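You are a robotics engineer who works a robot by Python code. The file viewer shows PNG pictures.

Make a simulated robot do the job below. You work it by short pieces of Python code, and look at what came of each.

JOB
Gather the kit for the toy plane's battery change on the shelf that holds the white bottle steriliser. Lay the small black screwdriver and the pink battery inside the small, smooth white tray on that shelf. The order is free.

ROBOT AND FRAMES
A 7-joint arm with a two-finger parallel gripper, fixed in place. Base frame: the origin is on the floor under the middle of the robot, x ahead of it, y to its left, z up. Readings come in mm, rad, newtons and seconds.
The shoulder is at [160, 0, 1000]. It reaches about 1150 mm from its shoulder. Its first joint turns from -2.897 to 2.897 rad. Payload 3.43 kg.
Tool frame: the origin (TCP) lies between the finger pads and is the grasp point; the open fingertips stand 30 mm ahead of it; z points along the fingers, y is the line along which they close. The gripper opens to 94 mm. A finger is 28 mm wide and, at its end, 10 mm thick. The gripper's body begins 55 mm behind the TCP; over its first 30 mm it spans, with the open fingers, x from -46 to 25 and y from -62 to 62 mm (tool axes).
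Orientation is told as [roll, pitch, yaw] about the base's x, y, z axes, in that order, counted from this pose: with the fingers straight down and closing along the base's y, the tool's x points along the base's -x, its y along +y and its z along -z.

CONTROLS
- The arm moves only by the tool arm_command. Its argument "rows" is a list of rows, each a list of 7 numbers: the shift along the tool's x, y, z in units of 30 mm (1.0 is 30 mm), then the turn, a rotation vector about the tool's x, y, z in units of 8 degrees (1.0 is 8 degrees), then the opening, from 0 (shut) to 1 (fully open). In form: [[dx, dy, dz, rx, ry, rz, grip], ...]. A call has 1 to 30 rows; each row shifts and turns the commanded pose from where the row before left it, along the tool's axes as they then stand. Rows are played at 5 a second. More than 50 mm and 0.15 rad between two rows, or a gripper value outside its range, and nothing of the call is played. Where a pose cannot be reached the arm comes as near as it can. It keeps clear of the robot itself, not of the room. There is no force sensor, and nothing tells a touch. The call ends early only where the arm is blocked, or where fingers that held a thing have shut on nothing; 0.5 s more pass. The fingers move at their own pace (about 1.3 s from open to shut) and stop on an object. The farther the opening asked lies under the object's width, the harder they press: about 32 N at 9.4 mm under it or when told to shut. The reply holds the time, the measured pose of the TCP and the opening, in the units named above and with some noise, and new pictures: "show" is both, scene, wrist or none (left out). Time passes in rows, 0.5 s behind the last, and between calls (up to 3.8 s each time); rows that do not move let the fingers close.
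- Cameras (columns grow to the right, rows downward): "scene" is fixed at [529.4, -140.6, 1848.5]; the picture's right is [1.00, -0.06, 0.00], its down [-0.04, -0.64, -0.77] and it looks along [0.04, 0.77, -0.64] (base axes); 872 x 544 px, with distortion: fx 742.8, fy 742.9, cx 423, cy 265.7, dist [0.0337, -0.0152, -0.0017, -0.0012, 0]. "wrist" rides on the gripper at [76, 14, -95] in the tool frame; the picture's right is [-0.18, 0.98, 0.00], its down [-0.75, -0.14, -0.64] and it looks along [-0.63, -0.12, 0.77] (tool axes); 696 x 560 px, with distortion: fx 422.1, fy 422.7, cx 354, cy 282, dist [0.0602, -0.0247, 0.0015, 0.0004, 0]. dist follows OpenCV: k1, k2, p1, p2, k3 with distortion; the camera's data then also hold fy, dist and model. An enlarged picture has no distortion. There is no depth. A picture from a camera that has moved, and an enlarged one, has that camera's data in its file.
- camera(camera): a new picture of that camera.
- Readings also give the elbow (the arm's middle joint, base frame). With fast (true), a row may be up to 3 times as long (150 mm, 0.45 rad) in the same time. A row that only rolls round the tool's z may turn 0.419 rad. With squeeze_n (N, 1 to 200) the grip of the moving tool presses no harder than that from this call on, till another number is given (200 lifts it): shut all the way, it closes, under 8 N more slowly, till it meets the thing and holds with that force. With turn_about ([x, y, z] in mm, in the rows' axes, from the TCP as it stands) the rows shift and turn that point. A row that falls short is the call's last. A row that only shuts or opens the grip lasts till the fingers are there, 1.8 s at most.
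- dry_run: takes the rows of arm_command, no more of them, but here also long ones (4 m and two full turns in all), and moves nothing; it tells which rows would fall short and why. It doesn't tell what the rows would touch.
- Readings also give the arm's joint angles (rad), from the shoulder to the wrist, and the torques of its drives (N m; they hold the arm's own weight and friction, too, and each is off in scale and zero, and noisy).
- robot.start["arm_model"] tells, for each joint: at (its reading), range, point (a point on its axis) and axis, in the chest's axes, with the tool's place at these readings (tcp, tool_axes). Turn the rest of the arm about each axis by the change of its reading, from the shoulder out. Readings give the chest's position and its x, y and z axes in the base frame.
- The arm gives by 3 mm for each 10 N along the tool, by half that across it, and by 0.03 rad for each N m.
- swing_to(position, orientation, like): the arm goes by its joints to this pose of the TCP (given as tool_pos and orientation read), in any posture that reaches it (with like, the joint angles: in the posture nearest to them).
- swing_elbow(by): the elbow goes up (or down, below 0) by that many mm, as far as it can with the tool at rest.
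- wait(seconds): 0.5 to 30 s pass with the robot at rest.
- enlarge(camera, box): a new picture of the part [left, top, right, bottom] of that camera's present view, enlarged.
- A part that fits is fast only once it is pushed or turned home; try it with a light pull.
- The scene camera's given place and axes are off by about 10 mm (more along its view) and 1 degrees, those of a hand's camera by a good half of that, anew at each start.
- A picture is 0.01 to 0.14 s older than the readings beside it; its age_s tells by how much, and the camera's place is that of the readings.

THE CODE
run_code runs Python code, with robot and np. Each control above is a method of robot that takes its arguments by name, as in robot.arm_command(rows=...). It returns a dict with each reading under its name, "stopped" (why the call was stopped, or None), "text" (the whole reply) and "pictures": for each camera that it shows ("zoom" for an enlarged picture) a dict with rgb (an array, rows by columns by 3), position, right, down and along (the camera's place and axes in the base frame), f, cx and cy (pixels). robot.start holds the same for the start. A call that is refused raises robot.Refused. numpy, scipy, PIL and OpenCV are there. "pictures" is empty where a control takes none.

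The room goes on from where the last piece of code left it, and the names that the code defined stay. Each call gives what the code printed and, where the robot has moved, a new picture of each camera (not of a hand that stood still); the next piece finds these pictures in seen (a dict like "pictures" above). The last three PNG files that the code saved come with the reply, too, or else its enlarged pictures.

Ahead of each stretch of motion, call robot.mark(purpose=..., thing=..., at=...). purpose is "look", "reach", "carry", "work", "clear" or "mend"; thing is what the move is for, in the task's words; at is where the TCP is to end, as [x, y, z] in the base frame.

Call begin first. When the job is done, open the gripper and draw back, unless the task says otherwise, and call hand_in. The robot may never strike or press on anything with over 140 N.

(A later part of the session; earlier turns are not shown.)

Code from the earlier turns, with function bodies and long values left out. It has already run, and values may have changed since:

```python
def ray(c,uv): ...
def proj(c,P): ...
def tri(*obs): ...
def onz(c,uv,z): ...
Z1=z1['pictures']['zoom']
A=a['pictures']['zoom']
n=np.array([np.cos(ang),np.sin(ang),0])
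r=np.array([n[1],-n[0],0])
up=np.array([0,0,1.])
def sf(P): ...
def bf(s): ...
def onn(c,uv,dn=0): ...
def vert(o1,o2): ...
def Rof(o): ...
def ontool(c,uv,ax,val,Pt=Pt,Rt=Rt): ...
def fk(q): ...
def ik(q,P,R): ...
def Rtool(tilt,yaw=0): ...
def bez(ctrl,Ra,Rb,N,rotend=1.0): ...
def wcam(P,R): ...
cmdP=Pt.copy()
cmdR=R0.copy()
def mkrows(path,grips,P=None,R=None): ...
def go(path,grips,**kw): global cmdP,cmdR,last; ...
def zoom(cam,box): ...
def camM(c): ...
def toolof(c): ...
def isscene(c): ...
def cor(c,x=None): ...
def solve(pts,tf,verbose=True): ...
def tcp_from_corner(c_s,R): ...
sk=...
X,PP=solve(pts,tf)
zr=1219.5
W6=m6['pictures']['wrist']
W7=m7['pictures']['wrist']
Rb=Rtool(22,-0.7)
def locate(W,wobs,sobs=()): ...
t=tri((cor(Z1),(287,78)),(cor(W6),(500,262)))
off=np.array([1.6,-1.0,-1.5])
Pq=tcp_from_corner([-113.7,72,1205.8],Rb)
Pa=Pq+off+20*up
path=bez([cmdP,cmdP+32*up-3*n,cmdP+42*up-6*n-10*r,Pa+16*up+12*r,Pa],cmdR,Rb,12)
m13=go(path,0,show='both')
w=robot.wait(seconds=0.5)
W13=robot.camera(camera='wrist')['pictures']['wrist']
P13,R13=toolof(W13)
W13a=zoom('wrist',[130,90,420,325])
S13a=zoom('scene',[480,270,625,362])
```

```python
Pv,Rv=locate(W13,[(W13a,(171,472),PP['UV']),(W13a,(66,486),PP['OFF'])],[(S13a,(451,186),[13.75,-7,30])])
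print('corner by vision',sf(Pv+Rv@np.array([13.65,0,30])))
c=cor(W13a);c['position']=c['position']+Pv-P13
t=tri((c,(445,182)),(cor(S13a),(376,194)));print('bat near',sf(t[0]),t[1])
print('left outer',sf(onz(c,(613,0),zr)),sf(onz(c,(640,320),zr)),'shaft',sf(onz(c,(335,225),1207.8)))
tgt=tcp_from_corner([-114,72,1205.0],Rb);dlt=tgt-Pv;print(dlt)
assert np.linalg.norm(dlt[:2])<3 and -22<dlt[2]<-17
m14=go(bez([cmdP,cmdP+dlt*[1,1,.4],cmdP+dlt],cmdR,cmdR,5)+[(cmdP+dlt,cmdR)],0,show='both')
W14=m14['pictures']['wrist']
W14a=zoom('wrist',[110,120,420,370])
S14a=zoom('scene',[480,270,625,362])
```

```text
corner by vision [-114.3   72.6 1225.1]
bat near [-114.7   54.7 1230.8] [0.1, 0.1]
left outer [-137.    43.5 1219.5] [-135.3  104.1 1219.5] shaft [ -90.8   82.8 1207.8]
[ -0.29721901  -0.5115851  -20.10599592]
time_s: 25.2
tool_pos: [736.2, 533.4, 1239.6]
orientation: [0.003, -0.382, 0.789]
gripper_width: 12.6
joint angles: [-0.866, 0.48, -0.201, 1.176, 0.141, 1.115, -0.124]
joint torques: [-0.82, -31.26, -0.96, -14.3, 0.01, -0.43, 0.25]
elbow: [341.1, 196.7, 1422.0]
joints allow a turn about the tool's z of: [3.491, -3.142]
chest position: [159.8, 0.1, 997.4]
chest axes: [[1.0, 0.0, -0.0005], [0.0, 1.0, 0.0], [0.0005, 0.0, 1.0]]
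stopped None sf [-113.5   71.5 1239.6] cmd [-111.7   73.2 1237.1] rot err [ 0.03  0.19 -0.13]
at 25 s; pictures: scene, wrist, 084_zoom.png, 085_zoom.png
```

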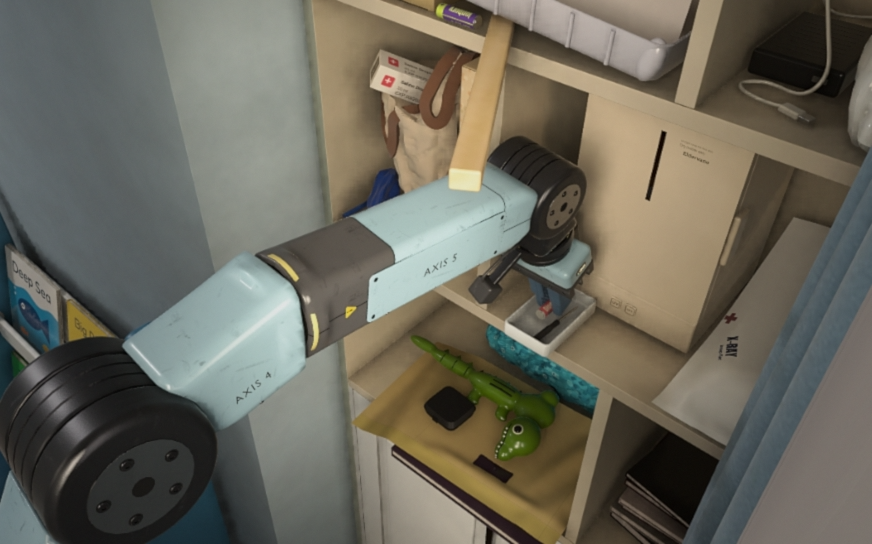

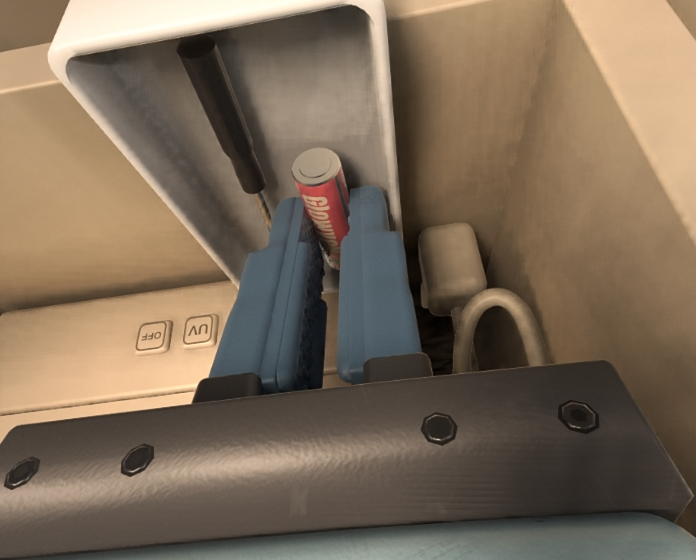

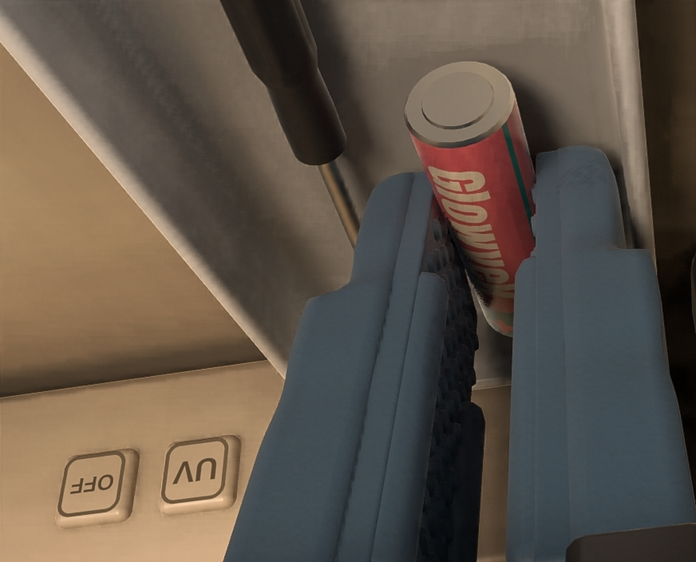

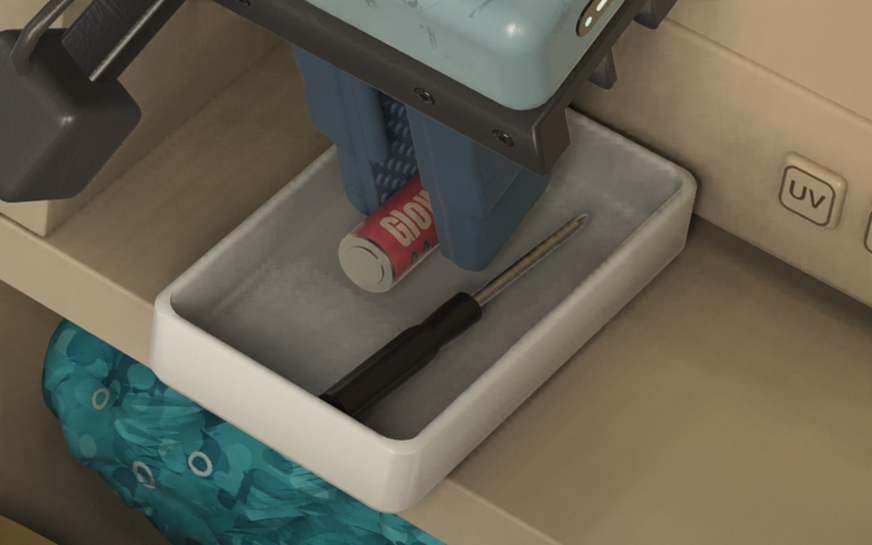

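```python
Pv,Rv=locate(W14,[(W14a,(195,470),PP['UV']),(W14a,(92,484),PP['OFF'])],[(S14a,(439,255),[13.75,-7,30])])
cz=sf(Pv+Rv@np.array([13.65,0,30]));print(cz)
dz=float(np.clip(1205.2-cz[2],-1.5,0));pd=cmdP+dz*up
m15=go([(pd,cmdR),(pd,cmdR)],[0,0.205],show='both')
S15a=zoom('scene',[480,270,625,362])
```

```text
[-114.2   72.  1205.9]
time_s: 25.9
tool_pos: [736.7, 534.4, 1238.1]
orientation: [0.003, -0.38, 0.789]
gripper_width: 19.1
joint angles: [-0.866, 0.48, -0.201, 1.178, 0.141, 1.114, -0.124]
joint torques: [-0.5, -31.14, -1.13, -14.67, 0.07, -0.37, 0.23]
elbow: [341.1, 196.7, 1422.0]
joints allow a turn about the tool's z of: [3.491, -3.142]
chest position: [159.8, 0.1, 997.4]
chest axes: [[1.0, 0.0, -0.0006], [0.0, 1.0, -0.0001], [0.0006, 0.0001, 1.0]]
stopped None sf [-113.8   72.6 1238.1] cmd [-111.7   73.2 1236.4] rot err [-0.05  0.27 -0.13]
at 26 s; pictures: scene, wrist, 088_zoom.png
```

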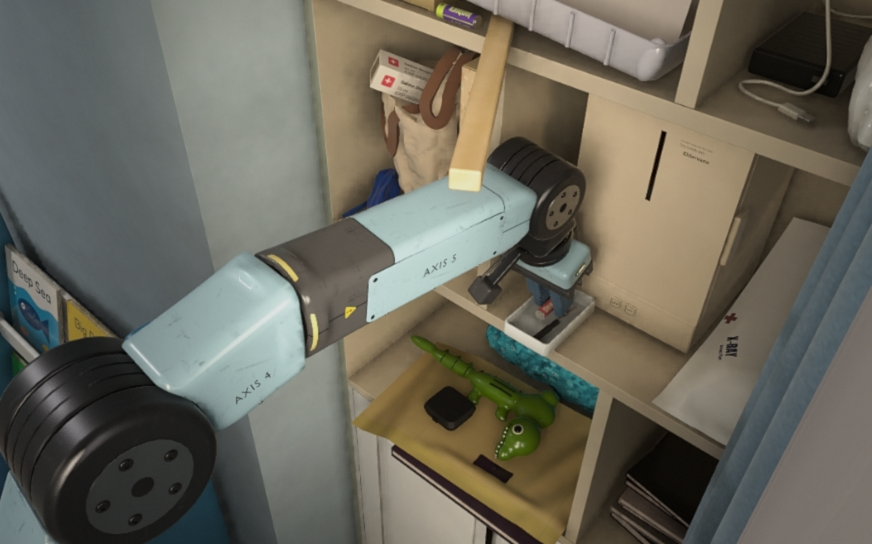

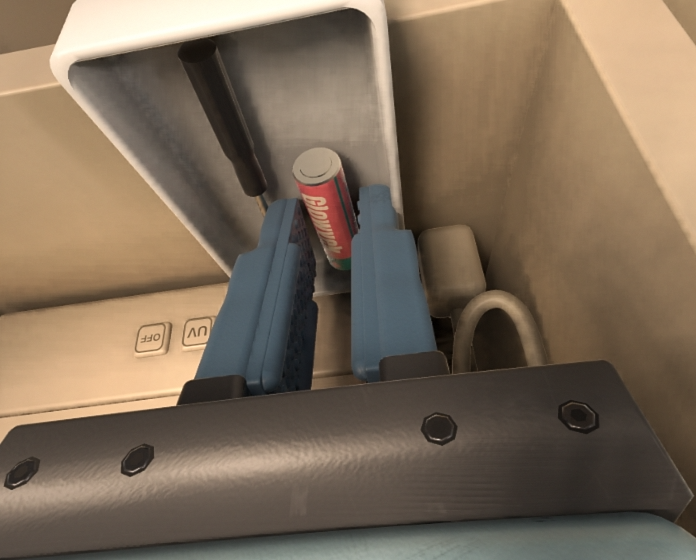

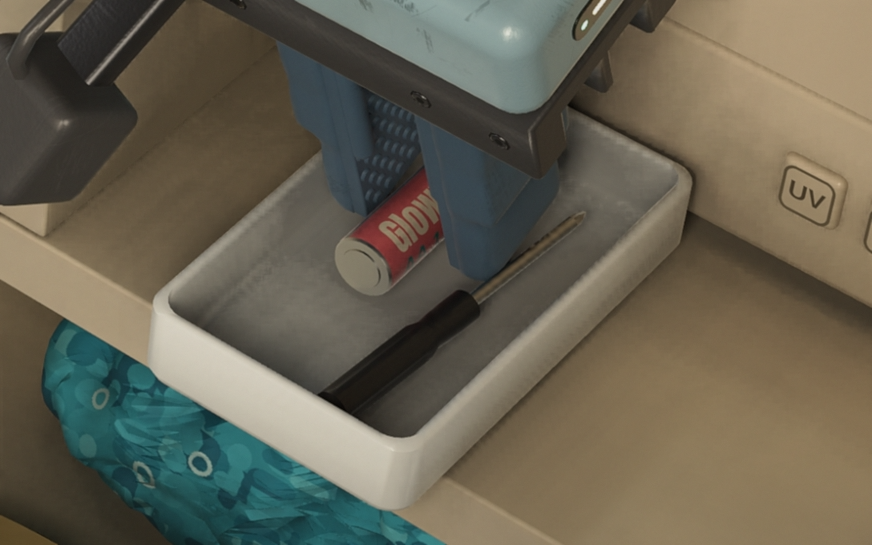

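```python
p0=cmdP.copy()
lift=[(p0+1.2*r+2*up,cmdR),(p0+1.4*r+9*up-1*n,cmdR),(p0+1.6*r+19*up-4*n,cmdR)]
end=p0+10*r+31*up-175*n
back=bez([lift[-1][0],p0+3*r+33*up-10*n,p0+8*r+32*up-60*n,end],cmdR,cmdR,10)
path=lift+back
print([sf(p-off+R_@np.array([13.65,0,30])).tolist() for p,R_ in path])
q=np.array(m15['joint angles']);mn=[]
for P,R in path:
    q=ik(q,P-off,R);_,_,jp,_=fk(q);fa=np.linspace(jp[5],jp[4],30);mn.append(np.linalg.norm(fa[:,None]-sk[None],axis=2).min().round())
print(mn);assert min(mn)>70
robot.mark(purpose='clear',thing='pink battery',at=(end-off).tolist())
m16=go(path,[0.205]*6+[0.3,0.45,0.6,0.8,1,1,1],show='both',squeeze_n=200)
Sf=zoom('scene',[480,270,625,362])
Af=zoom('scene',[300,0,872,357])
```

```text
[[-112.4, 71.4, 1207.0], [-112.2, 70.4, 1214.0], [-112.0, 67.4, 1224.0], [-111.0, 60.6, 1229.8], [-109.6, 46.4, 1233.5], [-108.3, 27.8, 1235.3], [-107.1, 6.3, 1236.2], [-106.0, -16.5, 1236.5], [-105.2, -39.3, 1236.5], [-104.5, -60.8, 1236.4], [-104.0, -79.6, 1236.2], [-103.7, -94.3, 1236.1], [-103.6, -103.6, 1236.0]]
[np.float64(112.0), np.float64(107.0), np.float64(98.0), np.float64(93.0), np.float64(89.0), np.float64(87.0), np.float64(86.0), np.float64(87.0), np.float64(89.0), np.float64(91.0), np.float64(92.0), np.float64(93.0), np.float64(93.0)]
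time_s: 29.0
tool_pos: [622.0, 401.7, 1267.9]
orientation: [-0.001, -0.385, 0.789]
gripper_width: 93.5
joint angles: [-0.883, 0.101, -0.194, 1.637, 0.066, 1.021, -0.12]
joint torques: [-0.35, -18.2, -0.33, -14.5, 0.18, -0.28, 0.2]
elbow: [226.4, 63.8, 1490.4]
joints allow a turn about the tool's z of: [3.142, -2.793]
chest position: [159.7, -0.0, 997.5]
chest axes: [[1.0, 0.0, -0.0005], [0.0, 1.0, 0.0], [0.0005, 0.0, 1.0]]
stopped None sf [-104.4 -102.6 1267.9] cmd [-101.7 -101.8 1267.4] rot err [ 0.   -0.08 -0.22]
at 29 s; pictures: scene, wrist, 091_zoom.png, 092_zoom.png
```

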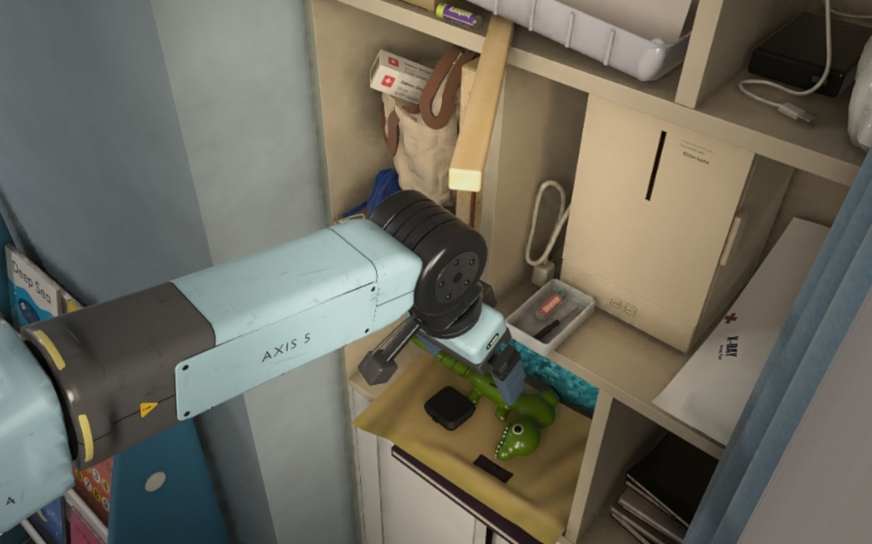

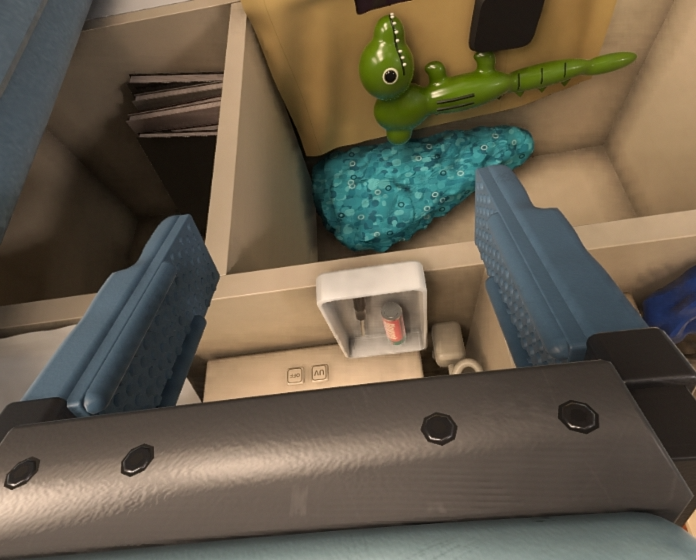

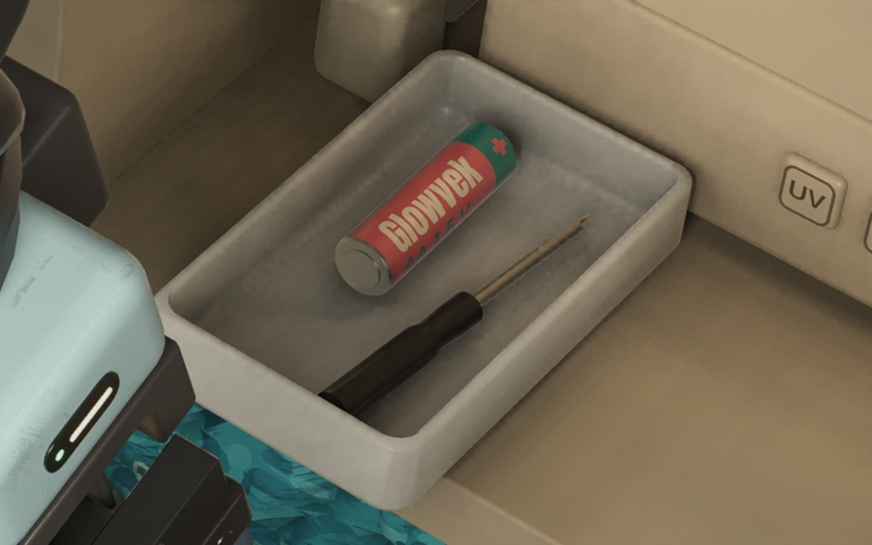

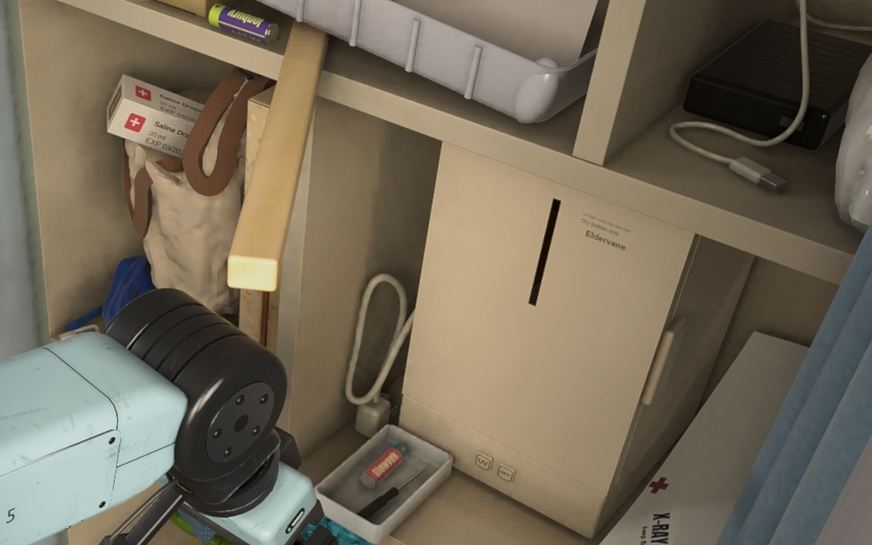

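Request:
hand_in()

```text
Handed in.
```

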